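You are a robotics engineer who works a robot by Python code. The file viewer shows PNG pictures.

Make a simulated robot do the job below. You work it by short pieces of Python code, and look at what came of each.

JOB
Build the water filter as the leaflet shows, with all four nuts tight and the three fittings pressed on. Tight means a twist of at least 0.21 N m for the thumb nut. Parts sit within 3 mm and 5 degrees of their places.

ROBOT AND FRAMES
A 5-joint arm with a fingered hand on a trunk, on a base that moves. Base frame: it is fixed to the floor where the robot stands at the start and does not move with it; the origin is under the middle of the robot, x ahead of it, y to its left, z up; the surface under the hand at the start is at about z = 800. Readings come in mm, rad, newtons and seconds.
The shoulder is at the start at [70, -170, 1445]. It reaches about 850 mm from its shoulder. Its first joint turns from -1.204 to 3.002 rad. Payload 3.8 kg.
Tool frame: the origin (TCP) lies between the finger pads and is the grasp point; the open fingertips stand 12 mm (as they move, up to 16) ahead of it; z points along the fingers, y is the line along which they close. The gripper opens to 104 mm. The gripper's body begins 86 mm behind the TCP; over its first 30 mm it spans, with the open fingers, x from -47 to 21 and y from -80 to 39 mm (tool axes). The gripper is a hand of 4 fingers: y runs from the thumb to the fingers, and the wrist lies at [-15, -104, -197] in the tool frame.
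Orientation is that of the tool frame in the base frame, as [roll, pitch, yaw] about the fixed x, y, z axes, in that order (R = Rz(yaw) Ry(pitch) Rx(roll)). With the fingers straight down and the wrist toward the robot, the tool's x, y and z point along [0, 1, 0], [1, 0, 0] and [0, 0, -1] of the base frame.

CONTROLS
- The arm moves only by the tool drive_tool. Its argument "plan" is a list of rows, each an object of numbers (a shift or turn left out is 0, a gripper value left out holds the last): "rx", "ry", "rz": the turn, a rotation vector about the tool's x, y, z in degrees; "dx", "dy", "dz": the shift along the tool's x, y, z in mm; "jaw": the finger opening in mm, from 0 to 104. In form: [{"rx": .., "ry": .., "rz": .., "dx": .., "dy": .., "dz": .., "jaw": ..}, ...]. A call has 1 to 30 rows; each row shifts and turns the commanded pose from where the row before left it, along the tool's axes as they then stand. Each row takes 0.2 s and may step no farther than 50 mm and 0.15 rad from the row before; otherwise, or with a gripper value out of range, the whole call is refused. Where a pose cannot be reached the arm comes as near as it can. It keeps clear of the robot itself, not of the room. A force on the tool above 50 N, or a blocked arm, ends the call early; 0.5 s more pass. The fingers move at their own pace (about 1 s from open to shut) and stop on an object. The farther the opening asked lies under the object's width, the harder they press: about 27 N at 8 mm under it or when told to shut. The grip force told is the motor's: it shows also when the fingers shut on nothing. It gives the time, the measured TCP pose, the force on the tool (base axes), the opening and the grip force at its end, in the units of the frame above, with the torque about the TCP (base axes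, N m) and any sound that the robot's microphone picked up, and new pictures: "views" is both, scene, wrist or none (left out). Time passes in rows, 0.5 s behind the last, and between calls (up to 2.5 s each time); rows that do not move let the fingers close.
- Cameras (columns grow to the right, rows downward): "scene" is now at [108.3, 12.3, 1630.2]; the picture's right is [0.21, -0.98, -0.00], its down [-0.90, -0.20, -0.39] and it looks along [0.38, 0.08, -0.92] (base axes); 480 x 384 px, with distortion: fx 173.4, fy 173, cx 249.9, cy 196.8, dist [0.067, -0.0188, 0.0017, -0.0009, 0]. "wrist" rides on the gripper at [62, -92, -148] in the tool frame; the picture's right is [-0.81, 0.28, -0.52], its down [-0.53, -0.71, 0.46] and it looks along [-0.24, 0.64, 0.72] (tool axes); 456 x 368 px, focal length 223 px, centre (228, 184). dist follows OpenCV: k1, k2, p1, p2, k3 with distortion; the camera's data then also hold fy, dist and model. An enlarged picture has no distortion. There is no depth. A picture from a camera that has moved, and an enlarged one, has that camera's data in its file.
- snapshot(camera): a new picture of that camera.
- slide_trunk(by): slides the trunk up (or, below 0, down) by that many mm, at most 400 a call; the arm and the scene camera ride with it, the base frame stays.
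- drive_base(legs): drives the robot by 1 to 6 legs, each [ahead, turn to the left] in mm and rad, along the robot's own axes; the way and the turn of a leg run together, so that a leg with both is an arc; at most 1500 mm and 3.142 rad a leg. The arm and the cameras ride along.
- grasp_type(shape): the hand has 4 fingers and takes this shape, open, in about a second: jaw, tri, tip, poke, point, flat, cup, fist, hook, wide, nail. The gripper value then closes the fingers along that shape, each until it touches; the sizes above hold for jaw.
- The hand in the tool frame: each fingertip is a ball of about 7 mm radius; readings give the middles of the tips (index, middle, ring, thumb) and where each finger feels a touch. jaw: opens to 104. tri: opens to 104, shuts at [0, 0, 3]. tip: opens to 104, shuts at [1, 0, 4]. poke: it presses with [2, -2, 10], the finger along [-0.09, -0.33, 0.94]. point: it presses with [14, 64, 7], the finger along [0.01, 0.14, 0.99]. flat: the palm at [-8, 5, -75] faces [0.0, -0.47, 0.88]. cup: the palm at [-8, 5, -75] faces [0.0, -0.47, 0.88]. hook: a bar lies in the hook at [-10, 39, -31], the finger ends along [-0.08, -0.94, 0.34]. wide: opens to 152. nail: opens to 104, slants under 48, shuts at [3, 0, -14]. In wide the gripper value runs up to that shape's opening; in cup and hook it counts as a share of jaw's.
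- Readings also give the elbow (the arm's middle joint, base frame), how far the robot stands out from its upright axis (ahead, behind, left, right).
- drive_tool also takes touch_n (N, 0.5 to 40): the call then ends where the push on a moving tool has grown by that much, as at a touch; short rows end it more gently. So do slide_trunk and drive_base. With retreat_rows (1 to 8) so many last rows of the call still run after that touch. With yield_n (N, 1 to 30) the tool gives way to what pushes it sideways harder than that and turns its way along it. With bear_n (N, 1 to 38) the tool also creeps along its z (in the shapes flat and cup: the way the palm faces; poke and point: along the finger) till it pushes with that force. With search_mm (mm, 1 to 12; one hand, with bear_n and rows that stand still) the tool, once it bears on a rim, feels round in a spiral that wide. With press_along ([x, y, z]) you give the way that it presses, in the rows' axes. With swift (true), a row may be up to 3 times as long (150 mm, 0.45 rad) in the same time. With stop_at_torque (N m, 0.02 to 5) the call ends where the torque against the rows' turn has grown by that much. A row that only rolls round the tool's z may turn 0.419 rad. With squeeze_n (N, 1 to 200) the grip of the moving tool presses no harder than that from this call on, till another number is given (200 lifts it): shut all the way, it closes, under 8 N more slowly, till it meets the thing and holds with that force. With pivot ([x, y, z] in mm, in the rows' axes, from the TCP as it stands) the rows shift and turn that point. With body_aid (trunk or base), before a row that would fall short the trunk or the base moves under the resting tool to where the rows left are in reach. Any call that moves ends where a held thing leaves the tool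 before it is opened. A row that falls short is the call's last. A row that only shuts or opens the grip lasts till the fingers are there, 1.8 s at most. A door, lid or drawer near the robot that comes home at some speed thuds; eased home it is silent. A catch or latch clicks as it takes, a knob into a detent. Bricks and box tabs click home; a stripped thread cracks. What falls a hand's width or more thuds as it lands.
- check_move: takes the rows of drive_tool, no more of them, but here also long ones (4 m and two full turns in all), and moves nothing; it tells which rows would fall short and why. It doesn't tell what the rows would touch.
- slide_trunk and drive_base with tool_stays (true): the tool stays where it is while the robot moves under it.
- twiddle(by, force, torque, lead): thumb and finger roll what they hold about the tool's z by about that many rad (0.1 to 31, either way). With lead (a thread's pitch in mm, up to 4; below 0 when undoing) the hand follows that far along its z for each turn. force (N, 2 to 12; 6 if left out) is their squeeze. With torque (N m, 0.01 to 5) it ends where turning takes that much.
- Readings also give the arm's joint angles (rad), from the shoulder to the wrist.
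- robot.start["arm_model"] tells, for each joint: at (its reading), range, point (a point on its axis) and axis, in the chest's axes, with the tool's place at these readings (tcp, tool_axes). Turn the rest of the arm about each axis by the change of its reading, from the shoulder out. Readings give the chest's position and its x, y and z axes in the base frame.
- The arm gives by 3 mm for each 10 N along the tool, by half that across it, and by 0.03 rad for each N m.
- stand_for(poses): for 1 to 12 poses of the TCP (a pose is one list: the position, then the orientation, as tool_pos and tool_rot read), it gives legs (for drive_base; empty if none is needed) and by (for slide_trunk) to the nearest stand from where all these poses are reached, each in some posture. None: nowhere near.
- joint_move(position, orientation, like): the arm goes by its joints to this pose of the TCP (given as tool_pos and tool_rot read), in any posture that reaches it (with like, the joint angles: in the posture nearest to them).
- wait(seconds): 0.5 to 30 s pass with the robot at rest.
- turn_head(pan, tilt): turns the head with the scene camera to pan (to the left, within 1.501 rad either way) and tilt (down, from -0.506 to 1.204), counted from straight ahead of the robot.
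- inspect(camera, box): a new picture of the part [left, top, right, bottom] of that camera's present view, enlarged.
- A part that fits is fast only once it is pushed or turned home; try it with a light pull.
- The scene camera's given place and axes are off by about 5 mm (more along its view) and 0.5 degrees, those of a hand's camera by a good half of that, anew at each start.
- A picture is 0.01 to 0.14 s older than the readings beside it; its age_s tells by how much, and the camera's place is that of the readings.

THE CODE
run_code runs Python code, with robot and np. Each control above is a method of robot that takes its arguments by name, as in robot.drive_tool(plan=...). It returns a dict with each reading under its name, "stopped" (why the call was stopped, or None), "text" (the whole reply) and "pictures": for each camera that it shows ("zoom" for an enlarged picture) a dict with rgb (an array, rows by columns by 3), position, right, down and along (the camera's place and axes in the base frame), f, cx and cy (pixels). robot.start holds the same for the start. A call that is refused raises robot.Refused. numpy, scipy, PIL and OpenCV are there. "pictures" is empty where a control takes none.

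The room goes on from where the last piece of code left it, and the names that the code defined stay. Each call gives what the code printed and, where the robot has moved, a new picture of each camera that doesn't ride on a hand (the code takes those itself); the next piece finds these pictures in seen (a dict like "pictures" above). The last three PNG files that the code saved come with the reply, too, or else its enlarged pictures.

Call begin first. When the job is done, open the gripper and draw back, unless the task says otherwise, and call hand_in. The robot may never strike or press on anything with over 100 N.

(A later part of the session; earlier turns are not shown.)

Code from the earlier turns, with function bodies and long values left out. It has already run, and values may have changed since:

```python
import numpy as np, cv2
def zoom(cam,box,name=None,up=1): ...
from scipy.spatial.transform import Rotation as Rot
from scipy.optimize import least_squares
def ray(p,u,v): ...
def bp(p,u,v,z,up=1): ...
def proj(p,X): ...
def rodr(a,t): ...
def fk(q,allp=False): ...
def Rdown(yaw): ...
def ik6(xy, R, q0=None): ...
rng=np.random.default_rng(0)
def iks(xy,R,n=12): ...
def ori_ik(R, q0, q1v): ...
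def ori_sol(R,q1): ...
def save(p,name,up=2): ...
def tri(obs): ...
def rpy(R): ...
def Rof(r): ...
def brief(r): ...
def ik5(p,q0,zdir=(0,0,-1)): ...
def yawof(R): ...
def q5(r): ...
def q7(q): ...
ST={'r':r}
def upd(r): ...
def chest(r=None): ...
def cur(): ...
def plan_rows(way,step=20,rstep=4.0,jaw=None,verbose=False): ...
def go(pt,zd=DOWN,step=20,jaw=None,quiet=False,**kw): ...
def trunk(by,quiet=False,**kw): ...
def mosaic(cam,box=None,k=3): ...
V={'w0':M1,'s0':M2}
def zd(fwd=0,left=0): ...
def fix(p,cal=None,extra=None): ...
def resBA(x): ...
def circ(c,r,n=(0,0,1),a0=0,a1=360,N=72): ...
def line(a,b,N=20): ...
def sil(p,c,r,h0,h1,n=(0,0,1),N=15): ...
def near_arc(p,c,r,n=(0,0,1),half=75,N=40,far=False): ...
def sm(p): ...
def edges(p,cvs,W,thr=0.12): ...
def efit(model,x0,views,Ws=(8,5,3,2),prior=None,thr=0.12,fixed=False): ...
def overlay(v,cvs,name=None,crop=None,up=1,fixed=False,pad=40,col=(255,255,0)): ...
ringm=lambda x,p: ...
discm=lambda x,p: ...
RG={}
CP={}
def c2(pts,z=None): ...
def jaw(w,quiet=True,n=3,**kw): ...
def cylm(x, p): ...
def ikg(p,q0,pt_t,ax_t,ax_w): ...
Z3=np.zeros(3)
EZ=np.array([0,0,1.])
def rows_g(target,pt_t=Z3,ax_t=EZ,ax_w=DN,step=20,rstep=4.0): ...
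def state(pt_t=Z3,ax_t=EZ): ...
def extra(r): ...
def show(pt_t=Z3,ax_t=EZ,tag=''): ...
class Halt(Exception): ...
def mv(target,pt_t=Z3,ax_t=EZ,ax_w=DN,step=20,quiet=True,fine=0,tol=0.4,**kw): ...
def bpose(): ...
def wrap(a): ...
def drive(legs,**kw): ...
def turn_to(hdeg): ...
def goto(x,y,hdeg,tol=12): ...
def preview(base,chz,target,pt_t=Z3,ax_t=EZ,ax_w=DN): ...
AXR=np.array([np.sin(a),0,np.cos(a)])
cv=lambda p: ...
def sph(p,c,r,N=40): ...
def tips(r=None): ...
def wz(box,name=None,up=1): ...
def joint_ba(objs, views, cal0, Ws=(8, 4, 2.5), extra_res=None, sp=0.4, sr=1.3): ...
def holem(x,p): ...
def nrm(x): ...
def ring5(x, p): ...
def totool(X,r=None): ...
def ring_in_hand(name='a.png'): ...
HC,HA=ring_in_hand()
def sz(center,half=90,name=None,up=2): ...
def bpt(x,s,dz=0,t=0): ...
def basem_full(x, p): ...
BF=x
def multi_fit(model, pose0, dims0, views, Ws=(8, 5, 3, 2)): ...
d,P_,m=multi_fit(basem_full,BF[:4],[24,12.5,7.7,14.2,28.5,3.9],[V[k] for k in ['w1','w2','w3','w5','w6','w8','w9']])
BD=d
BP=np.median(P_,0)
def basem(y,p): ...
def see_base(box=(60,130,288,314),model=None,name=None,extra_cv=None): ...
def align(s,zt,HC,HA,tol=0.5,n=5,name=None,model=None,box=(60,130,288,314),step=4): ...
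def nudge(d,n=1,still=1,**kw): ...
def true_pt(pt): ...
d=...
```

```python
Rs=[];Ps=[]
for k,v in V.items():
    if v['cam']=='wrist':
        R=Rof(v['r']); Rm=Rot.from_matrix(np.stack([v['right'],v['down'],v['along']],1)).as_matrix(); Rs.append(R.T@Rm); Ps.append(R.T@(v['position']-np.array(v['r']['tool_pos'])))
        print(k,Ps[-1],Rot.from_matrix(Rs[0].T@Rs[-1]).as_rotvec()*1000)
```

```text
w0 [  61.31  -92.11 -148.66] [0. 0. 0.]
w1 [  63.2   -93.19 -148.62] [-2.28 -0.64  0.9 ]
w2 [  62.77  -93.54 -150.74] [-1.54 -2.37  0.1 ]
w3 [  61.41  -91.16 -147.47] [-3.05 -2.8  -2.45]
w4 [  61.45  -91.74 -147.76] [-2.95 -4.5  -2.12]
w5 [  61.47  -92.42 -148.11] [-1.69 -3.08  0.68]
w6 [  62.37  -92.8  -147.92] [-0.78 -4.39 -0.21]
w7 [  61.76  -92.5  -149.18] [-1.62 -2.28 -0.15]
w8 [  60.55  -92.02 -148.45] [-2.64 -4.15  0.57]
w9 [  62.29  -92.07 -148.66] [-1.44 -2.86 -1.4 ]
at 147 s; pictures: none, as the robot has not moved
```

```python
TCp=np.mean(Ps,0); TCR=Rot.from_matrix(np.array(Rs)).mean().as_matrix(); print(TCp)
def rigid(p,r=None):
    r=r or p['r']; R=Rof(r); M=R@TCR
    p['raw']={k:p[k] for k in ('position','right','down','along')}
    p.update(position=np.array(r['tool_pos'])+R@TCp,right=M[:,0],down=M[:,1],along=M[:,2]); return p
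def wz(box,name=None,up=1):
    p=zoom('wrist',[float(b) for b in box]); p['cam']='wrist'; p['r']=ST['r']; rigid(p)
    if name: save(p,name,up)
    return p
def wm(box=None,k=3): return rigid(mosaic('wrist',box,k))
HC,HA=ring_in_hand(); ST['pt'],ST['ax']=HC,HA
for d,n in [((.5,0,0),5),((-.5,0,0),7),((0,.5,0),5),((0,-.5,0),5)]:
    print(d)
    for k in range(n):
        nudge(d); a,b=true_pt(HC); print('   cam',a,'read',b)
```

```text
[  61.86  -92.35 -148.56]
ring in hand [482.53 -97.73 848.14   6.21 -10.98] (0.39, 0.38) [-0.96  4.91  7.56] [ 0.18 -0.07  0.98]
(0.5, 0, 0)
   cam [ 3.28 -3.33 16.5 ] read [ 3.28 -2.69 16.73]
   cam [ 4.09 -3.81 16.4 ] read [ 4.16 -3.82 17.43]
   cam [ 5.02 -4.21 16.26] read [ 4.56 -3.92 16.43]
   cam [ 5.08 -4.3  16.32] read [ 4.66 -4.02 16.53]
   cam [ 5.92 -4.56 16.19] read [ 6.26 -4.42 16.93]
(-0.5, 0, 0)
   cam [ 5.13 -4.41 17.03] read [ 5.86 -4.32 17.63]
   cam [ 4.78 -4.34 16.55] read [ 5.66 -4.22 17.23]
   cam [ 3.86 -4.05 16.44] read [ 2.96 -3.82 16.13]
   cam [ 3.84 -3.97 16.38] read [ 2.96 -3.82 16.13]
   cam [ 2.93 -3.78 16.32] read [ 2.16 -3.32 17.13]
   cam [ 2.88 -3.69 16.3 ] read [ 2.06 -3.22 17.13]
   cam [ 2.88 -3.67 16.28] read [ 2.06 -3.22 17.13]
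(0, 0.5, 0)
   cam [ 2.93 -3.67 16.27] read [ 2.06 -3.22 17.13]
   cam [ 2.29 -2.7  16.07] read [ 1.57 -2.49 16.23]
   cam [ 2.39 -2.65 16.09] read [ 1.67 -2.39 16.33]
   cam [ 2.38 -2.63 16.15] read [ 1.67 -2.39 16.33]
   cam [ 2.7  -1.91 15.96] read [ 2.67 -1.88 16.23]
(0, -0.5, 0)
   cam [ 2.81 -1.83 16.06] read [ 2.77 -1.78 16.33]
   cam [ 2.78 -1.82 16.  ] read [ 2.77 -1.78 16.33]
   cam [ 2.44 -2.91 15.95] read [ 2.48 -2.61 16.24]
   cam [ 2.48 -2.98 16.71] read [ 2.08 -4.11 18.14]
   cam [ 2.12 -4.05 16.7 ] read [ 1.78 -5.12 17.44]
at 159 s; pictures: scene, a.png
```

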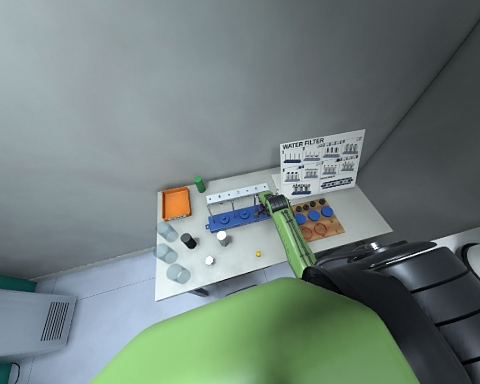

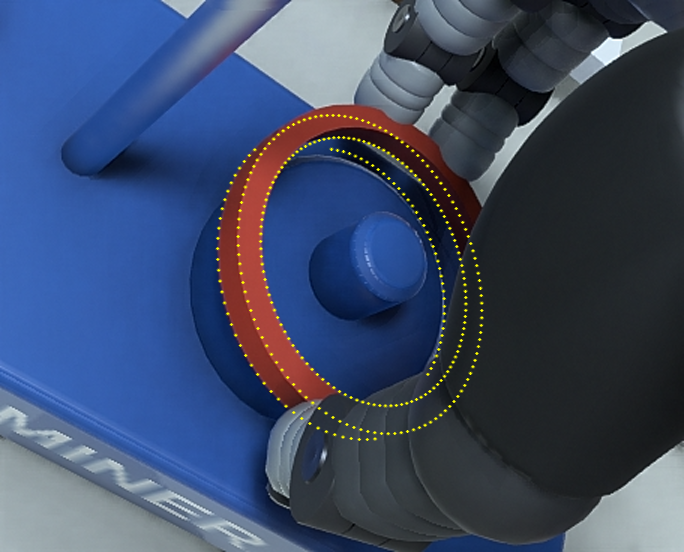

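```python
def mfit(model,x0,views,spread,n=8,Ws=(8,5,3,2),prior=None,thr=0.12):
    best=None; x0=np.array(x0,float)
    for k in range(n):
        xi=x0+(rng.normal(size=len(x0))*np.array(spread) if k else 0)
        x,q=efit(model,xi,views,Ws=Ws,prior=prior,thr=thr)
        if best is None or q[1]-0.1*q[0]>best[1][1]-0.1*best[1][0]: best=(x,q)
    return best
def ring_in_hand(name='a.png',c0=(0.6,1.6,1.0),a0=AXR):
    z=wz([140,170,292,292]); p,R=cur(); n=-(R@a0); c=p+R@np.array(c0)
    x,q=mfit(ring5,[*c,n[0]/n[2]*100,n[1]/n[2]*100],[z],[1,1,1,2,2],prior=[2,2,2,4,4])
    if name: overlay(z,lambda p:ring5(x,p),name,up=1.5)
    ct=totool(x[:3]); at=-R.T@nrm(x[3:5]/100); print('ring in hand',x,q,ct,at); return ct,at
HC,HA=ring_in_hand(); ST['pt'],ST['ax']=HC,HA
def align(s,zt,HC,HA,tol=0.55,n=7,name=None,model=None,box=(60,130,288,314),gain=0.8,see=None):
    ST['pt'],ST['ax']=HC,HA
    for it in range(n):
        y,q=(see or see_base)(box,model,name); p,R=cur(); t=bpt(y,s,zt); e=t-(p+R@HC); a=np.degrees((R@HA)[:2])
        print(f'  base {y} {q} err {e} tilt {a}')
        if np.linalg.norm(e[:2])<tol and abs(e[2])<1.5: break
        if it<n-1: nudge(e*gain*[1,1,abs(e[2])>1],n=max(1,int(np.linalg.norm(e)/2)))
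    return y,e
y,e=align(-100,22.5,HC,HA,name='b.png')
```

```text
ring in hand [479.08 -98.33 855.96   2.12   0.96] (0.15, 0.55) [0.03 2.69 0.13] [ 0.08 -0.02  1.  ]
  base [488.31   3.47 -13.97 831.96] (0.12, 0.4) err [-0.08  2.23 -1.5 ] tilt [-1.22 -0.55]
  base [488.84   5.66 -14.02 831.51] (0.11, 0.39) err [ 0.13  0.32 -0.54] tilt [-1.32 -0.42]
at 159 s; pictures: scene, a.png, b.png
```

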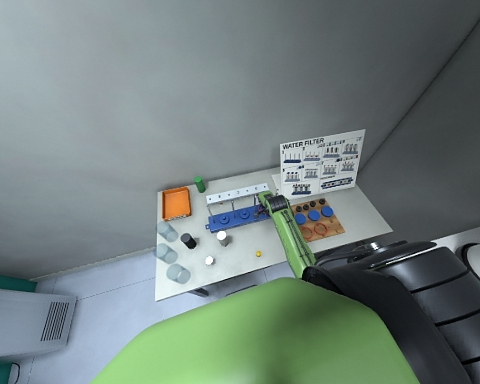

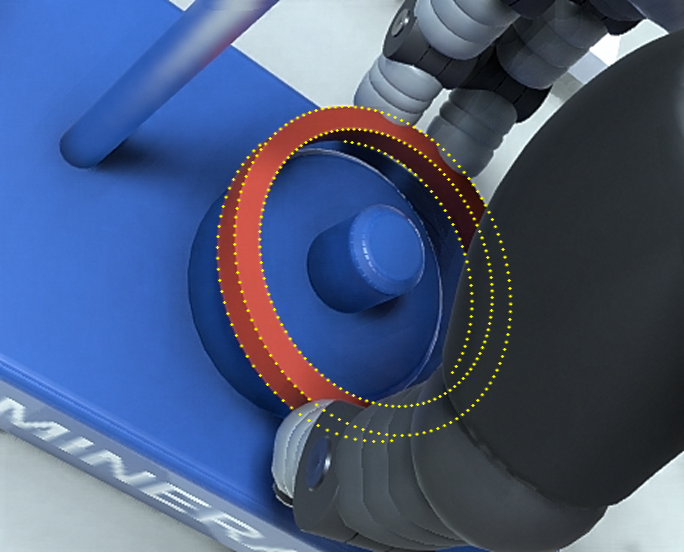

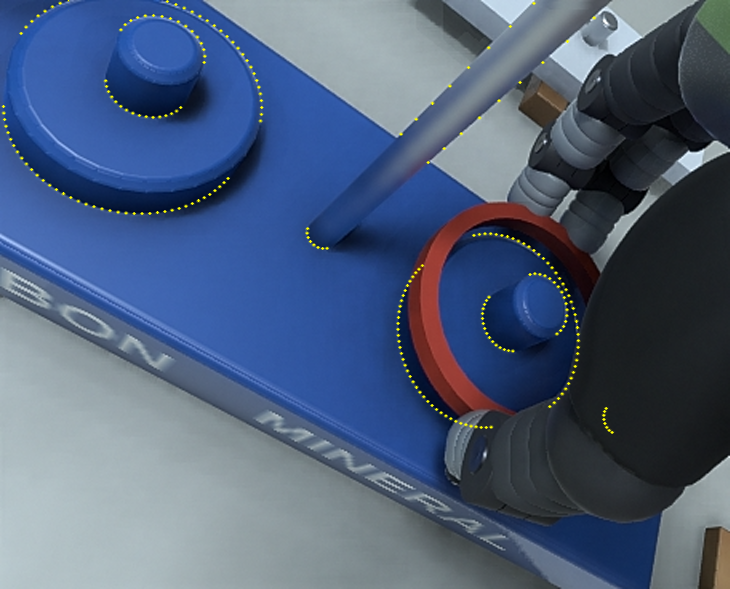

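```python
r=nudge((0,0,-16),n=16,touch_n=2.0); show(HC,HA)
y,q=see_base(name='a.png'); p,R=cur(); print(p+R@HC-bpt(y,-100,0))
```

```text
pt [480.2 -94.9 846.5] tilt(x,y) [-1.19 -0.33] yaw -4.9 F [0.3, -2.1, 0.0] M [0.0, 0.03, 0.01] open 52.6 grip 6.7 chest z 1398.9 q [ 0.    0.1   1.62 -0.98  0.03] STOP stopped in row 9: the force on the tool changed by as much as was asked; the commanded pose now lies on the row's line, as far along as the tool got ['touch: [[6.3, 29.5, 4.1], [-5.3, 28.7, 3.6], -, [0.2, -28.4, 3.2]]', "stopped in row 9: the force on the tool changed by as much as was asked; the commanded pose now lies on the row's line, as far along as the tool got"]
[ 0.4  -0.17 15.49]
at 162 s; pictures: scene, a.png
```

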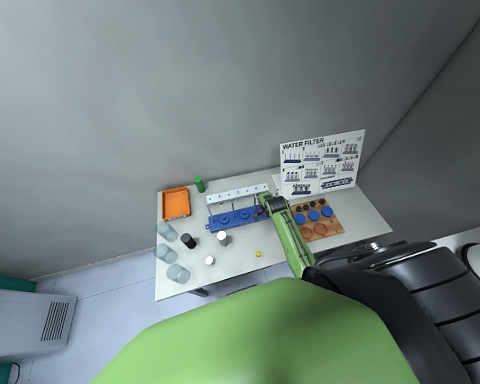

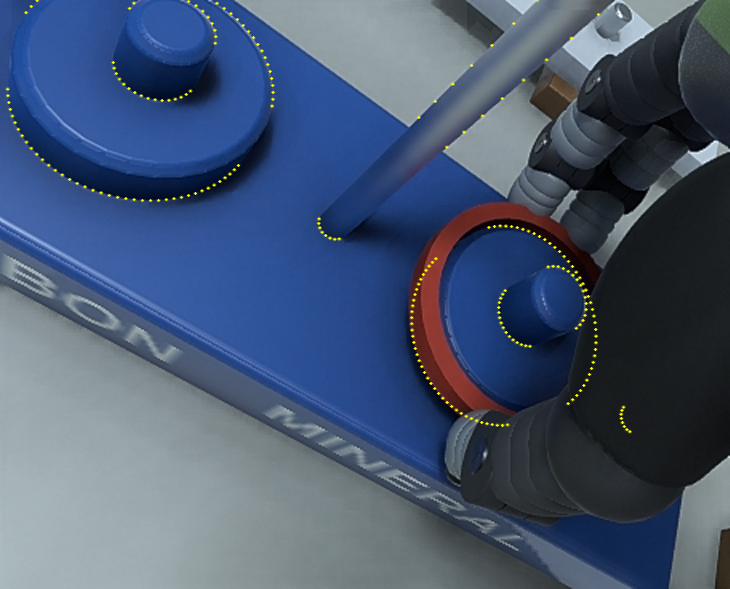

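```python
r=nudge((-0.2,-0.8,0)); r=nudge((0,0,-6),n=6,touch_n=3.0); show(HC,HA)
y,q=see_base(name='a.png'); p,R=cur(); print(p+R@HC-bpt(y,-100,0))
```

```text
pt [478.8 -96.6 842.5] tilt(x,y) [-0.96 -0.35] yaw -4.8 F [1.3, 0.2, 2.1] M [0.04, -0.07, 0.01] open 52.6 grip 7.1 chest z 1398.9 q [ 0.    0.1   1.6  -0.96  0.03]  ['touch: [[9.3, 31.5, 6.7], [-5.5, 29.2, 3.8], -, [-0.7, -27.6, 3.7]]']
[-0.23 -0.45 11.08]
at 164 s; pictures: scene, a.png
```

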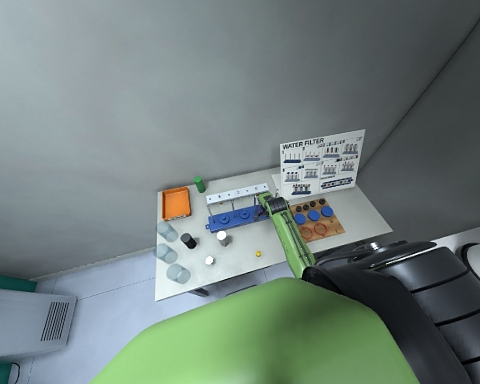

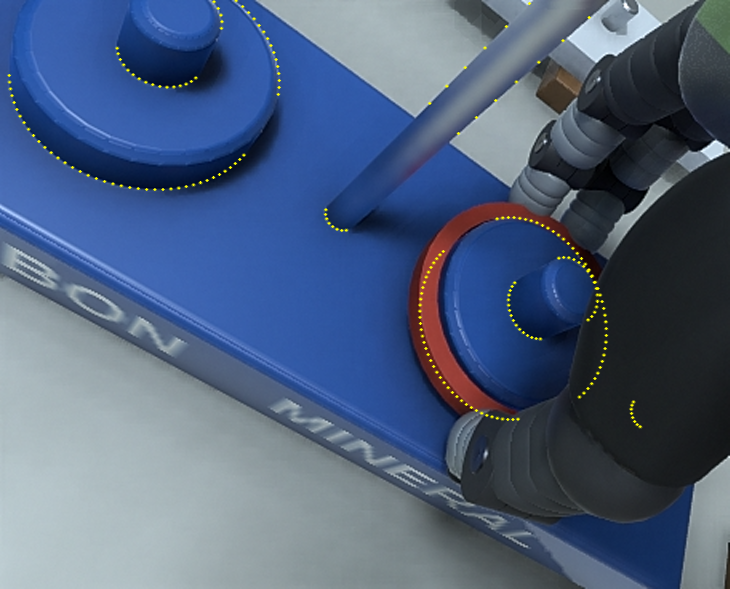

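```python
jaw(70); show(HC,HA)
p,R=cur(); mv(p+R@HC+[0,0,45],HC,HA,step=5,touch_n=4,quiet=False)
def ring_seated(s,name='a.png'):
    z=wz([110,160,300,313]); y,q=efit(basem,BP,[z],Ws=(9,5,3,2),prior=[2,2,.3,.6])
    x,q2=mfit(ring5,[*bpt(y,s,6),0,0],[z],[.5,.5,1,1,1],n=4,prior=[2,2,3,6,6]); print('seated ring rel',x[:3]-bpt(y,s),x[3:],q,q2)
    overlay(z,lambda p:ring5(x,p),name,up=1.6)
ring_seated(-100)
```

```text
pt [477.7 -96.  841.6] tilt(x,y) [-1.07 -0.34] yaw -4.8 F [0.2, -0.3, -0.5] M [-0.02, -0.02, 0.0] open 68.4 grip 0.0 chest z 1398.9 q [ 0.    0.1   1.6  -0.96  0.03]  ['mean force: [-0.01, -0.23, 0.8]']
 pt [478.7 -94.2 885.2] tilt(x,y) [-0.37 -0.16] yaw -5.9 F [-0.3, 0.7, 0.0] M [0.01, -0.03, 0.0] open 68.5 grip 0.1 chest z 1398.9 q [-0.01  0.11  1.76 -1.1   0.05]  
seated ring rel [ 0.39 -0.75  5.29] [-0.56  0.84] (0.12, 0.2) (0.11, 0.63)
at 168 s; pictures: scene, a.png
```

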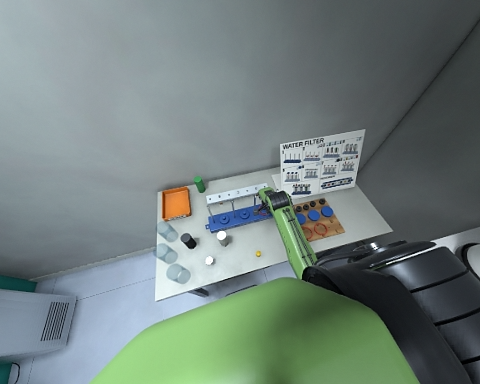

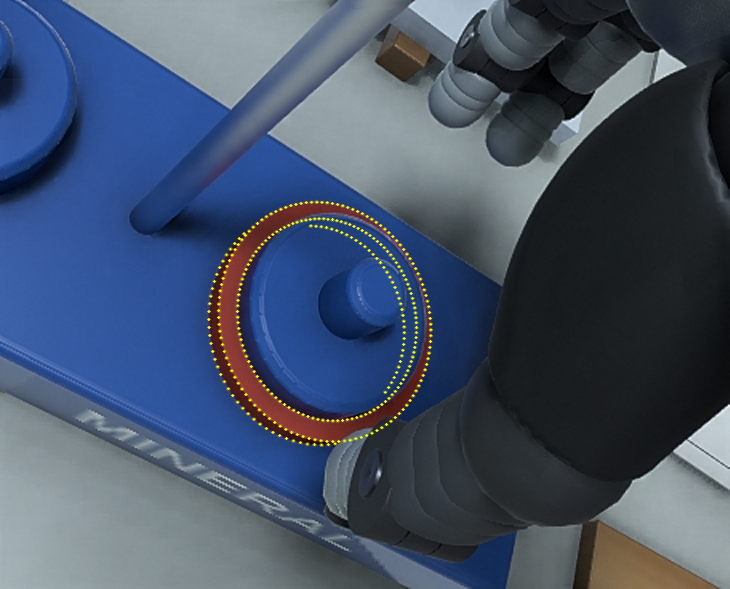

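```python
def up_to(z,pt=Z3,ax=EZ,step=8,**kw):
    p,R=cur(); t=p+R@pt; t[2]=z; return mv(t,pt,ax,step=step,**kw)
def pick_ring(i):
    mv([*RG[i][:2],1045],ax_t=AXR); mv([*RG[i][:2],870],ax_t=AXR,quiet=False)
    z=wz([110,180,262,302]); x,q=mfit(ring5,[*RG[i][:3],0,0],[z],[1,1,.3,.1,.1],n=4,prior=[3,3,.5,.3,.3]); print('ring',x,q); overlay(z,lambda p:ring5(x,p),'b.png',up=1.2)
    assert q[1]>0.6 and np.linalg.norm(x[:2]-RG[i][:2])<3
    c=(x[:2]+RG[i][:2])/2-(cur()[1]@np.array([0,1.5,0]))[:2]
    mv([*c,836],ax_t=AXR,step=8); r=mv([*c,823.6],ax_t=AXR,step=1.5,touch_n=2.5,quiet=False)
    assert not r['stopped']
    r=upd(robot.drive_tool(plan=[dict(jaw=45)]+[{}]*6,squeeze_n=7)); show(ax_t=AXR); print(tips()[[0,1,3],2])
    up_to(850,ax=AXR,step=5); show(ax_t=AXR)
    return ring_in_hand()
up_to(1045,HC,HA,touch_n=5); jaw(70)
goto(-10,240,-48)
HC,HA=pick_ring(1)
```

```text
base [ -8.7 240.5] -47.31 [-10.5, 240.2, -0.821]
 pt [ 298.8 -308.5  870. ] tilt(x,y) [-0.25  0.1 ] yaw -37.1 F [0.0, -0.3, -0.7] M [0.01, 0.02, 0.01] open 68.5 grip 0.1 chest z 1399.8 q [ 0.39 -0.02  1.2  -0.93 -0.21]  
ring [ 297.87 -309.87  821.73    0.09    0.02] (0.08, 0.92)
 pt [ 298.1 -308.7  824.4] tilt(x,y) [-0.05  0.09] yaw -37.6 F [0.3, -0.2, 0.4] M [-0.02, 0.02, 0.02] open 68.5 grip 0.0 chest z 1399.8 q [ 0.41 -0.02  0.99 -0.75 -0.2 ]  
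 pt [ 298.2 -308.4  824.4] tilt(x,y) [-0.09  0.12] yaw -37.6 F [0.8, 0.3, -0.1] M [-0.01, 0.0, 0.0] open 53.2 grip 7.1 chest z 1399.8 q [ 0.41 -0.02  0.99 -0.75 -0.2 ]  ['mean force: [-0.02, -0.03, 0.37]', 'touch: [[6.6, 29.2, 4.5], [-5.7, 29.9, 2.8], -, [-0.2, -28.5, 3.5]]']
[819.75 821.63 821.43]
 pt [ 297.3 -307.6  849.6] tilt(x,y) [ 0.2  -0.17] yaw -37.4 F [0.1, -0.6, -0.7] M [0.0, 0.02, 0.04] open 53.2 grip 7.0 chest z 1399.8 q [ 0.38 -0.02  1.12 -0.85 -0.2 ]  ['touch: [[6.9, 28.5, 3.7], [-6.0, 29.7, 3.6], -, [-0.2, -28.2, 4.5]]']
ring in hand [ 299.05 -309.48  847.61   -0.38    4.75] (0.11, 0.55) [-0.21  2.52  2.04] [0.07 0.03 1.  ]
at 199 s; pictures: scene, b.png, a.png
```

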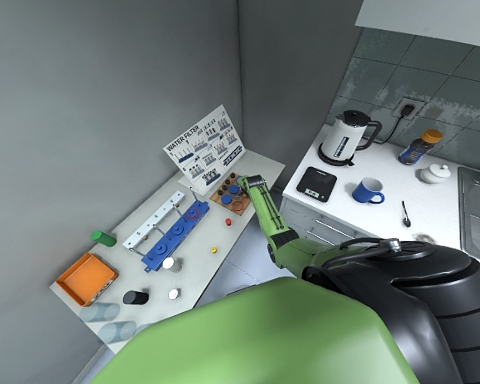

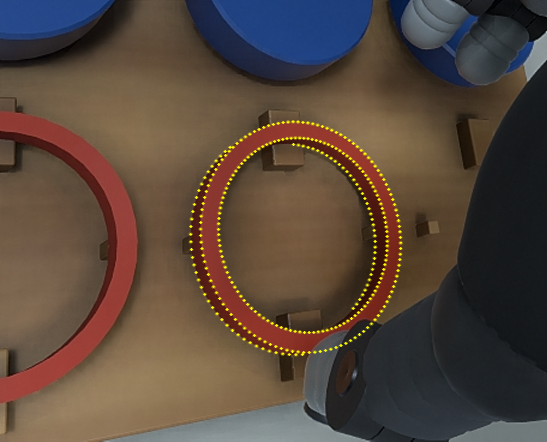

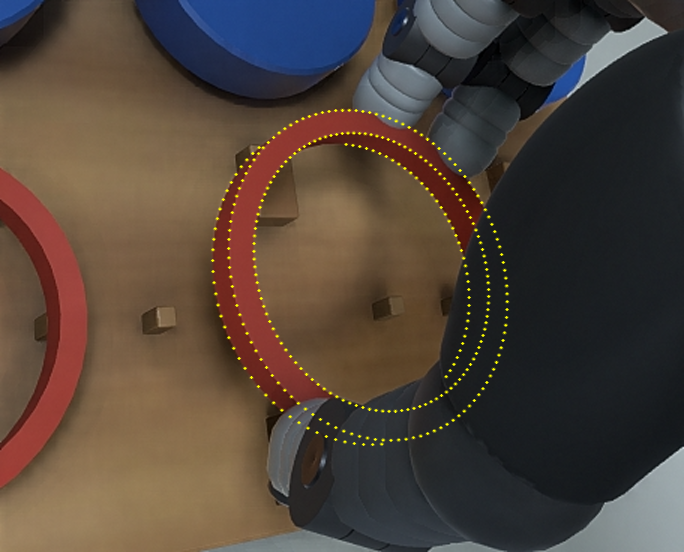

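```python
def place_ring_a(s,h):
    global HC,HA
    ax=np.array([max(HA[0],0.085),HA[1]*0.7,1.]); ax/=np.linalg.norm(ax); ST['axp']=ax
    p,R=cur(); up_to(900,ax=AXR); b=bpose(); p,R=cur(); d=p[:2]-b[:2]; t=b[:2]+d/np.linalg.norm(d)*520
    mv([*t,1045],ax_t=AXR); turn_to(h)
    mv(bpt(BP,s,205),HC,ax); mv(bpt(BP,s,175),HC,ax,quiet=False)
    r=mv(bpt(BP,s,100),HC,ax,step=5,touch_n=3); assert not r['stopped']
    r=mv(bpt(BP,s,42),HC,ax,step=4,touch_n=3,quiet=False); assert not r['stopped']
    HC,HA=ring_in_hand('b.png',HC,HA)
    r=mv(bpt(BP,s,26),HC,ax,step=3,touch_n=3,quiet=False); assert not r['stopped']
    return align(s,23.5,HC,ax,name='a.png')
place_ring_a(0,-3)
```

```text
pt [ 487.9    2.9 1007.2] tilt(x,y) [ 0.07 -0.08] yaw -6.7 F [0.3, -0.7, -1.1] M [-0.02, -0.01, -0.02] open 52.6 grip 6.6 chest z 1398.1 q [ 0.17  0.11  2.01 -1.56  0.04]  ['touch: [[7.2, 28.6, 4.0], [-6.1, 30.9, 4.0], -, [-0.7, -28.1, 4.3]]']
 pt [486.8   5.4 873.8] tilt(x,y) [ 0.02 -0.07] yaw -4.0 F [-0.2, 0.4, 0.1] M [0.01, 0.02, 0.03] open 52.7 grip 6.8 chest z 1398.1 q [ 0.06  0.09  1.66 -1.09  0.  ]  ['touch: [[7.2, 29.2, 3.9], [-7.0, 30.2, 3.6], -, [0.0, -28.3, 4.0]]']
ring in hand [487.22   4.72 872.87  -2.08  -2.15] (0.17, 0.56) [-0.82  3.06  3.06] [0.11 0.04 0.99]
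 pt [489.4   5.2 855.8] tilt(x,y) [ 0.2  -0.03] yaw -3.8 F [0.2, 0.7, 0.0] M [0.01, -0.03, -0.07] open 52.7 grip 6.2 chest z 1398.5 q [ 0.07  0.08  1.59 -1.03 -0.  ]  ['touch: [[6.6, 29.0, 4.2], [-7.0, 30.0, 4.5], -, [-0.5, -28.2, 4.4]]']
  base [487.87   4.51 -14.27 831.42] (0.12, 0.42) err [-1.56 -0.72 -0.86] tilt [ 0.2  -0.03]
  base [488.42   3.99 -14.19 832.05] (0.11, 0.42) err [-0.2   0.47 -0.82] tilt [-0.1  -0.18]
at 218 s; pictures: scene, b.png, a.png
```

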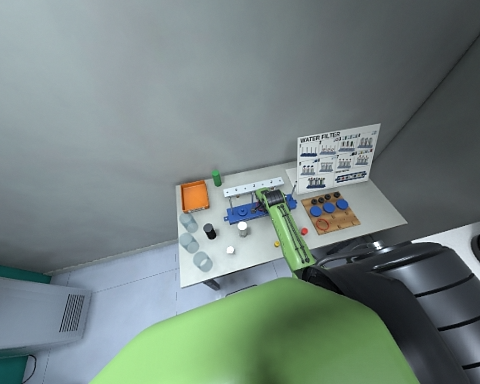

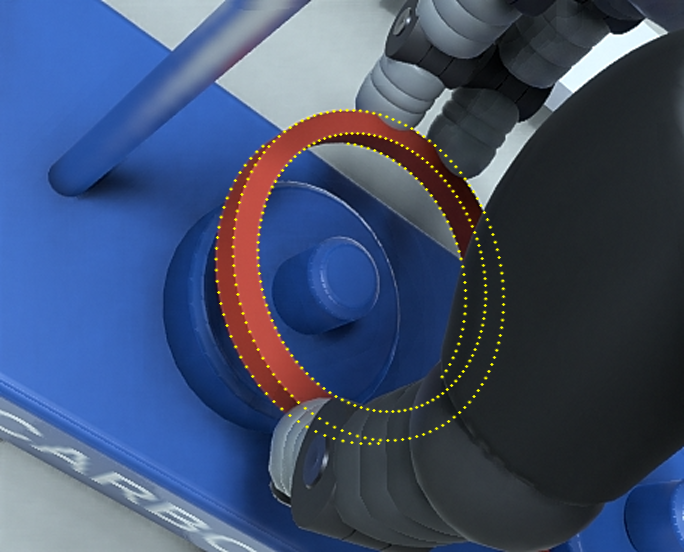

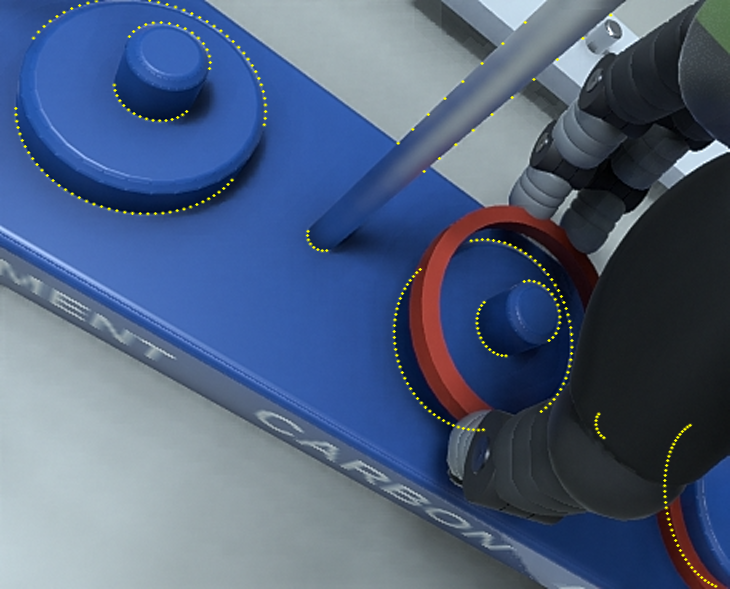

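```python
def meanF(t=0.8):
    r=upd(robot.wait(seconds=t)); 
    return np.array(r.get('mean force',r['wrist_force'])),np.array(r['moment'])
def height(s,pt): p,R=cur(); return (p+R@pt-bpt(BP,s))
def sink(s,pt,zend,touch=2.5,step=1.0,fz_stop=1.5,F0=Z3,maxit=8):
    """lower pt to zend above base top; yields to side forces; ends on a vertical push"""
    for it in range(maxit):
        h=height(s,pt)[2]; d=h-zend
        if d<0.6: print('  depth reached',height(s,pt)); return 'depth'
        d=min(d,28*step); r=nudge((0,0,-d),n=int(np.ceil(d/step)),touch_n=touch); st=bool(r['stopped']); F,M=meanF(); F=F-F0
        print('  at',height(s,pt),'F',F,'M',M,'stopped',st,r.get('touch',''))
        if F[2]>fz_stop and np.linalg.norm(F[:2])<F[2]: return 'contact'
        if np.linalg.norm(F[:2])>1.0: nudge(np.r_[F[:2]/np.linalg.norm(F[:2])*min(1.0,0.4+np.linalg.norm(F[:2])/7),0])
    return 'maxit'
res=sink(0,HC,9.5); print(res)
h=height(0,HC)
if h[2]<14:
    jaw(70); up_to(885,HC,ST['axp'],step=5,touch_n=4); ring_seated(0)
```

```text
at [ 0.01 -0.29  8.76] F [ 0.11 -0.44  0.39] M [-0.02 -0.04  0.01] stopped False [[6.7, 29.7, 5.3], [-6.8, 30.0, 4.3], None, [-0.6, -28.4, 5.2]]
  depth reached [ 0.01 -0.29  8.76]
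depth
seated ring rel [-0.23  0.21  5.89] [-0.55  0.48] (0.23, 0.28) (0.14, 0.63)
at 226 s; pictures: scene, a.png
```

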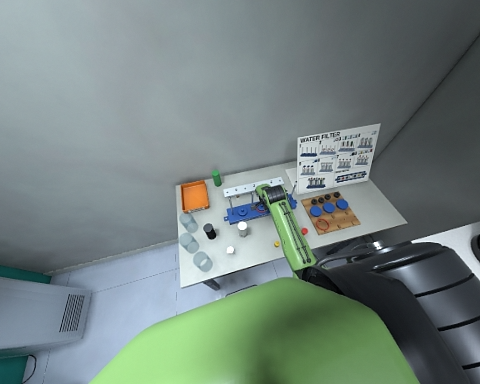

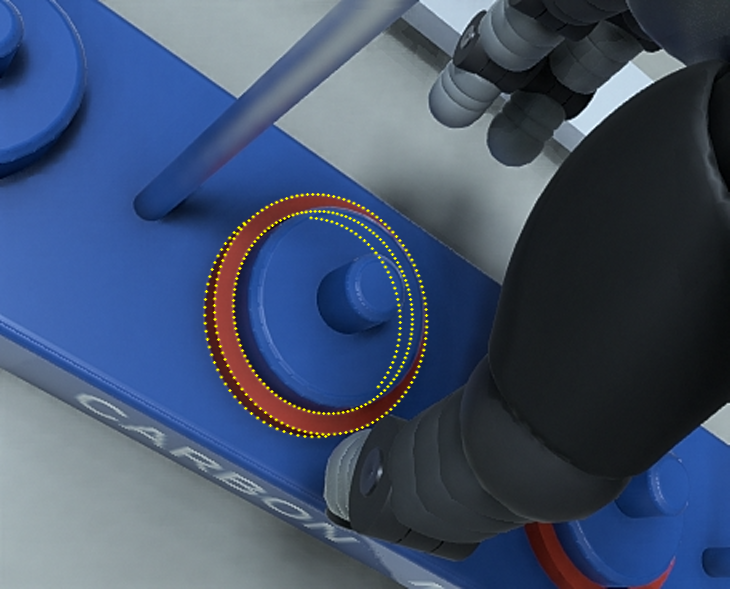

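```python
up_to(1045,HC,ST['axp'],touch_n=5); jaw(70)
turn_to(-47)
HC,HA=pick_ring(0)
```

```text
pt [ 303.2 -235.6  869.6] tilt(x,y) [-0.24  0.11] yaw -29.4 F [0.6, -0.8, -0.9] M [-0.02, -0.01, 0.0] open 69.8 grip 0.1 chest z 1398.5 q [ 0.22 -0.1   1.43 -1.   -0.34]  
ring [ 305.74 -236.82  822.55   -0.04    0.03] (0.08, 0.94)
!! pt [ 307.6 -236.6  839.2] tilt(x,y) [ 0.9  -0.67] yaw -30.2 F [-0.4, -0.2, 1.2] M [-0.06, -0.1, 0.0] open 69.8 grip 0.0 chest z 1398.3 q [ 0.23 -0.1   1.3  -0.87 -0.33] STOP stopped in row 2: the force on the tool changed by as much as was asked; the commanded pose now lies on the row's line, as far along as the tool got ['touch: [[13.5, 46.4, 11.9], -, -, -]', "stopped in row 2: the force on the tool changed by as much as was asked; the commanded pose now lies on the row's line, as far along as the tool got"]
Traceback (most recent call last):
  File "code53", line 4, in <module>
    HC,HA=pick_ring(0)
          ~~~~~~~~~^^^
  File "code50", line 10, in pick_ring
    assert not r['stopped']
           ^^^^^^^^^^^^^^^^
AssertionError
at 243 s; pictures: scene, b.png
```

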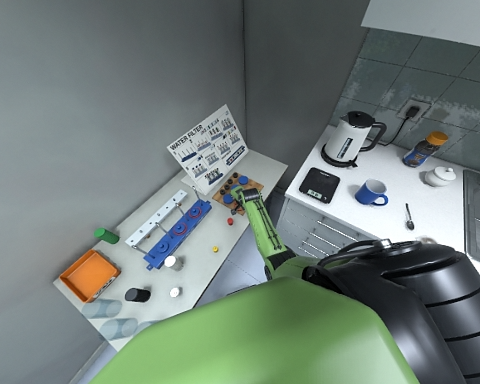

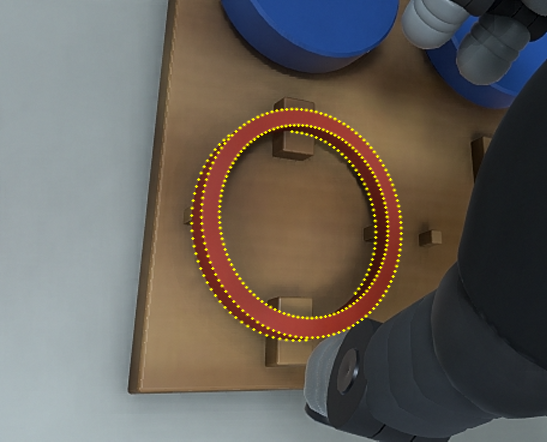

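```python
up_to(870,ax=AXR,step=5)
z=wz([110,120,262,242]); print(efit(discm,CP[0],[z],prior=[3,3,.3,.05]),CP[0])
for b in [(-45,335,-30),(-45,335,-40),(-45,335,-45),(-10,240,-25),(-10,240,-35)]: print(b,preview(b,1398,[*RG[0][:2],824],ax_t=AXR))
for b in [(-45,335,0),(-45,335,-5),(-30,320,0)]: print(b,preview(b,1398,bpt(BP,100,10),ax_t=AXR))
```

```text
(array([ 377.54, -241.95,  827.89,   27.92]), (0.1, 0.88)) [ 376.91 -242.43  827.92   28.03]
(-45, 335, -30) rel [ 588. -319. -574.] yaw -43.8 q [ 0.37  0.23  1.   -0.76  0.19] e 0.0 elbow [  20.   12. 1101.]
(-45, 335, -40) rel [ 635. -212. -574.] yaw -38.7 q [ 0.51  0.07  0.81 -0.68 -0.07] e 0.0 elbow [  32.   18. 1118.]
(-45, 335, -45) rel [ 651. -156. -574.] yaw -36.5 q [ 0.59 -0.01  0.68 -0.62 -0.18] e 0.0 elbow [  38.   16. 1133.]
(-10, 240, -25) rel [ 486. -298. -574.] yaw -37.5 q [ 0.02  0.26  1.48 -0.89  0.26] e 0.0 elbow [ -23.  -36. 1070.]
(-10, 240, -35) rel [ 531. -209. -574.] yaw -34.0 q [ 0.14  0.08  1.38 -0.87 -0.04] e 0.0 elbow [  -5.   -5. 1067.]
(-45, 335, 0) rel [ 543. -231. -557.] yaw -2.5 q [ 0.17  0.12  1.39 -0.92  0.03] e 0.0 elbow [ 111.  124. 1071.]
(-45, 335, -5) rel [ 561. -183. -557.] yaw -0.3 q [ 0.22  0.04  1.33 -0.9  -0.11] e 0.0 elbow [ 112.  139. 1074.]
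(-30, 320, 0) rel [ 528. -216. -557.] yaw -0.3 q [ 0.12  0.1   1.46 -0.93 -0.01] e 0.0 elbow [ 110.  117. 1066.]
at 245 s; pictures: scene, 451_zoom.png
```

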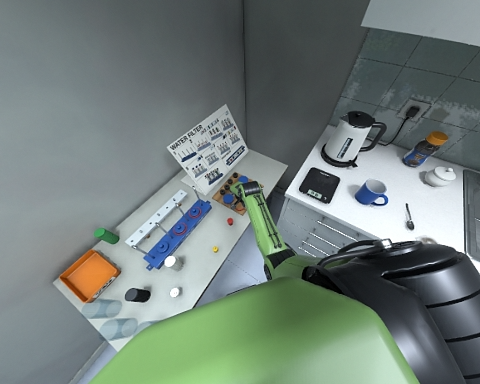

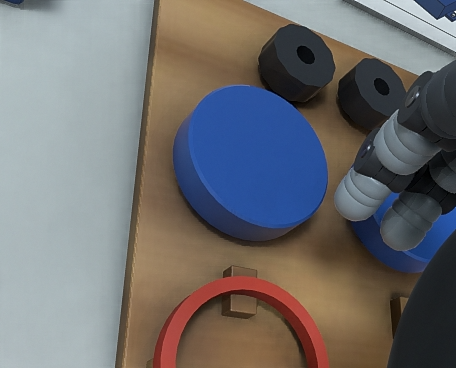

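```python
def stow(r=470,z=1060,pt=Z3,ax=EZ):
    c,Rc=chest(); up_to(max(z-20,cur()[0][2]),pt,ax,step=20); t=c+Rc@np.array([r,-170,0]); t[2]=z; mv(t,pt,ax)
stow(ax=AXR); goto(-45,335,-30)
HC,HA=pick_ring(0)
```

```text
base [-50. 333.] -31.66 [-48.8, 333.2, -0.554]
 pt [ 304.1 -235.   868. ] tilt(x,y) [-0.15 -0.11] yaw -43.7 F [0.2, 1.1, -1.9] M [-0.03, -0.04, 0.01] open 69.2 grip 0.0 chest z 1397.5 q [ 0.37  0.22  1.18 -0.93  0.16]  
ring [ 305.17 -236.26  821.36    0.07    0.2 ] (0.09, 0.91)
 pt [ 305.1 -235.8  824.3] tilt(x,y) [ 0.35 -0.26] yaw -42.2 F [-0.4, 0.4, 0.5] M [-0.02, -0.01, -0.02] open 69.2 grip 0.1 chest z 1397.5 q [ 0.4   0.2   0.96 -0.74  0.13]  
 pt [ 305.  -236.1  824. ] tilt(x,y) [ 0.35 -0.26] yaw -42.2 F [0.2, -0.2, -0.1] M [0.01, 0.0, 0.02] open 52.4 grip 6.9 chest z 1397.5 q [ 0.41  0.2   0.96 -0.74  0.13]  ['mean force: [-0.04, 0.11, -0.05]', 'touch: [[6.9, 29.0, 4.3], [-6.8, 29.7, 3.9], -, [0.0, -28.6, 3.1]]']
[819.68 821.   820.57]
 pt [ 305.9 -236.6  848. ] tilt(x,y) [-0.32  0.04] yaw -42.8 F [0.2, 0.1, 0.4] M [0.01, 0.0, -0.02] open 52.4 grip 7.2 chest z 1397.5 q [ 0.39  0.21  1.09 -0.85  0.14]  ['touch: [[7.4, 29.3, 3.9], [-6.6, 29.0, 4.9], -, [0.6, -29.2, 2.3]]']
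ring in hand [ 306.77 -238.16  847.08    1.88    0.06] (0.11, 0.56) [-0.45  1.7   0.96] [ 0.09 -0.01  1.  ]
at 276 s; pictures: scene, b.png, a.png
```

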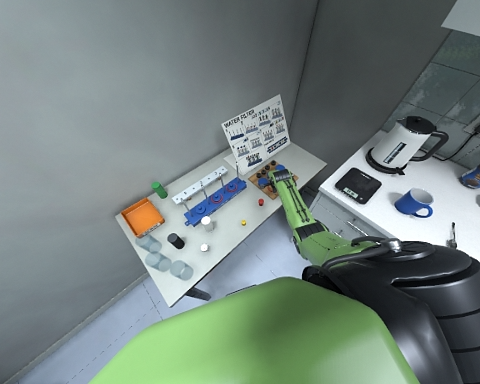

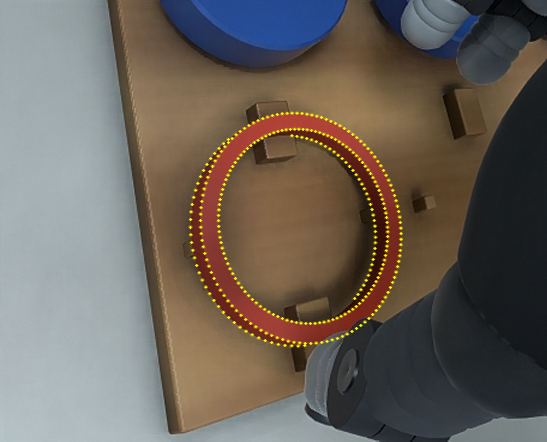

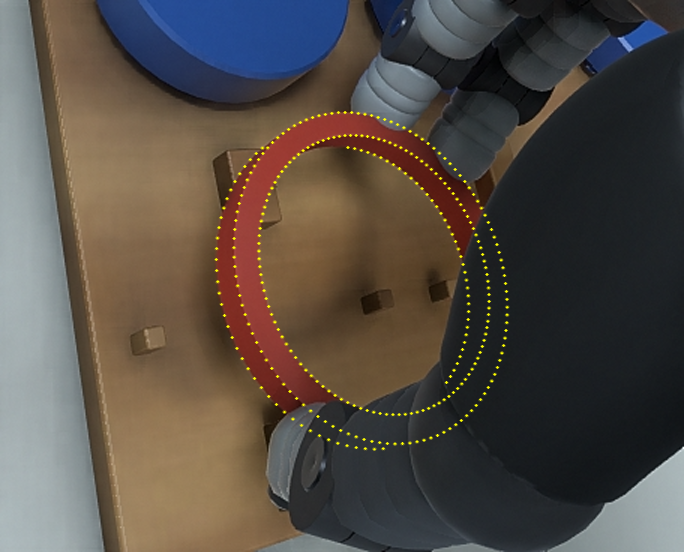

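```python
place_ring_a(100,0)
sz([470,110,880],100,'c.png',1.4)
```

```text
pt [ 496.8  103.  1005.3] tilt(x,y) [0.03 0.02] yaw -6.1 F [0.0, -1.0, -0.4] M [0.0, -0.02, 0.02] open 52.1 grip 7.5 chest z 1398.0 q [ 0.26  0.15  1.86 -1.48  0.08]  ['touch: [[7.1, 28.5, 4.7], [-7.1, 28.9, 4.6], -, [-0.5, -28.9, 2.8]]']
 pt [499.2 105.7 874.8] tilt(x,y) [-0.19  0.15] yaw -3.5 F [0.5, 0.1, 0.5] M [-0.02, -0.01, 0.0] open 52.1 grip 6.6 chest z 1398.0 q [ 0.18  0.12  1.5  -1.03  0.04]  ['touch: [[7.4, 29.6, 4.0], [-6.6, 28.9, 4.5], -, [-0.1, -28.2, 2.4]]']
ring in hand [499.77 104.85 874.04   0.42   0.71] (0.17, 0.54) [-1.15  2.35  1.78] [ 0.08 -0.01  1.  ]
 pt [497.6 103.6 857.2] tilt(x,y) [-0.09  0.02] yaw -3.1 F [-0.6, 0.8, -0.8] M [0.0, 0.02, 0.01] open 52.1 grip 6.5 chest z 1398.0 q [ 0.17  0.12  1.45 -0.97  0.03]  ['touch: [[6.6, 28.8, 3.9], [-6.7, 28.0, 3.5], -, [-0.1, -27.9, 3.4]]']
  base [488.23   4.8  -14.23 832.09] (0.1, 0.25) err [ 0.11  0.79 -1.66] tilt [-0.09  0.02]
  base [489.16   4.72 -14.15 831.52] (0.12, 0.25) err [-0.32  0.9  -1.14] tilt [ 0.25 -0.11]
  base [488.04   5.49 -14.2  832.87] (0.11, 0.25) err [-0.91 -0.03  0.61] tilt [0.14 0.01]
  base [488.38   5.29 -14.18 831.44] (0.11, 0.23) err [-0.18 -0.23  0.78] tilt [0.25 0.01]
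at 295 s; pictures: scene, b.png, a.png, c.png
```

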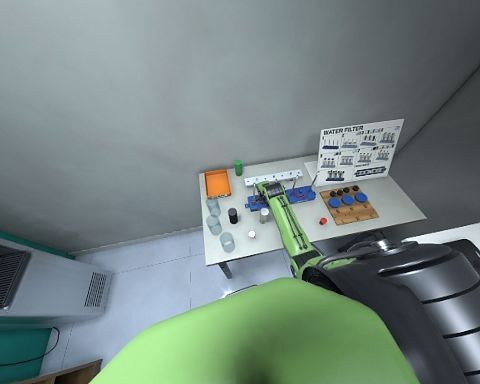

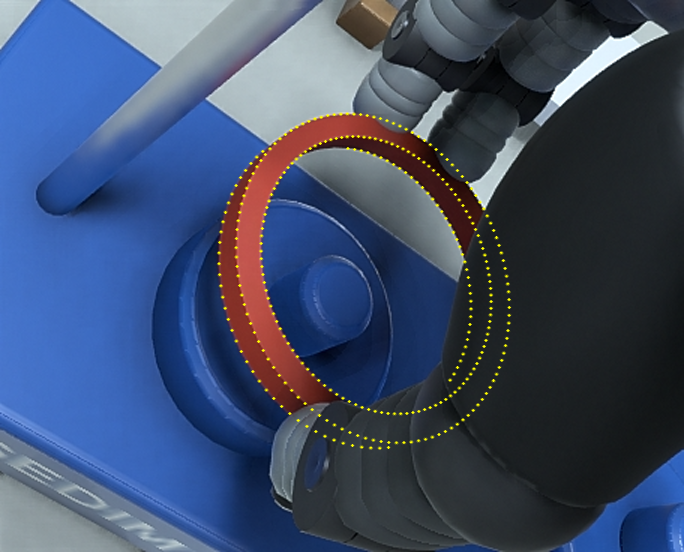

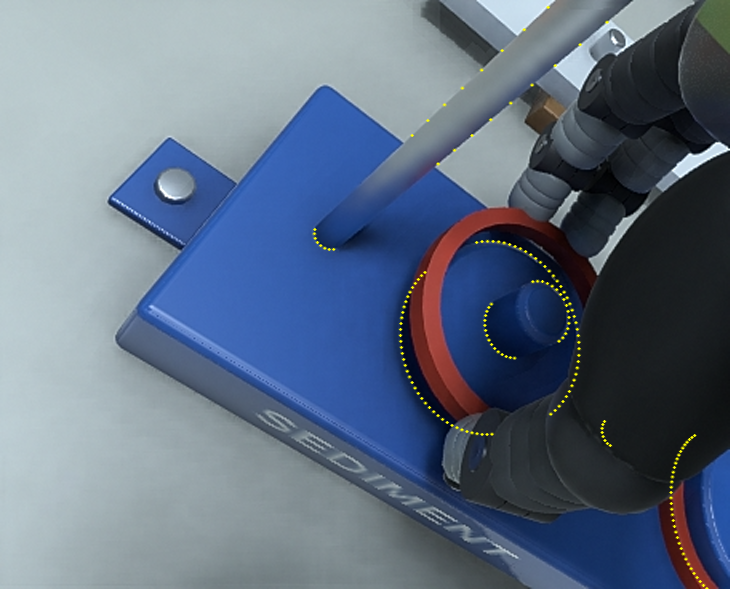

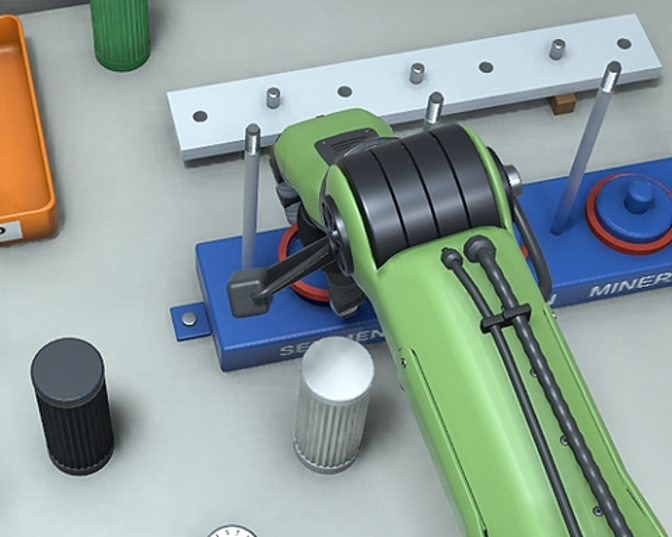

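```python
res=sink(100,HC,10); print(res)
h=height(100,HC)
if h[2]<14:
    jaw(70); up_to(885,HC,ST['axp'],step=5,touch_n=4); ring_seated(100)
    up_to(1030,HC,ST['axp'],touch_n=5)
    WH=np.array([402.3,136.0,897,19.8,800]); 
    mv([WH[0],WH[1],1030]); mv([WH[0]-10,WH[1],960],quiet=False)
    V['w10']=wm([20,100,300,368]); 
    x,q=mfit(cylm,WH,[V['w10']],[2,2,.5,0,0],n=5,prior=[5,5,3,.5,.3],Ws=(12,7,4,2)); print(x,q)
    overlay(V['w10'],lambda p:cylm(x,p),'b.png')
```

```text
at [-0.47  0.01 10.75] F [ 0.   -0.97  0.08] M [-0.06  0.   -0.01] stopped False [[7.7, 29.2, 4.2], [-6.6, 29.2, 4.0], None, [-0.2, -29.0, 3.1]]
  at [-1.17 -0.09  8.95] F [ 0.33 -0.03  1.32] M [ 0.    0.   -0.01] stopped False [[6.9, 28.9, 4.5], [-7.3, 28.4, 4.6], None, [0.0, -29.6, 4.3]]
  depth reached [-1.17 -0.09  8.95]
depth
seated ring rel [ 0.09 -0.33  5.44] [-0.38  0.12] (0.15, 0.28) (0.12, 0.63)
 pt [392.  137.1 960.1] tilt(x,y) [-0.06  0.18] yaw -8.8 F [-0.5, 0.9, -0.7] M [0.0, 0.01, -0.05] open 71.3 grip 0.1 chest z 1398.4 q [-0.09  0.11  2.11 -1.39  0.19]  
[404.35 134.31 891.01  20.54 800.  ] (0.26, 0.89)
at 313 s; pictures: scene, a.png, b.png
```

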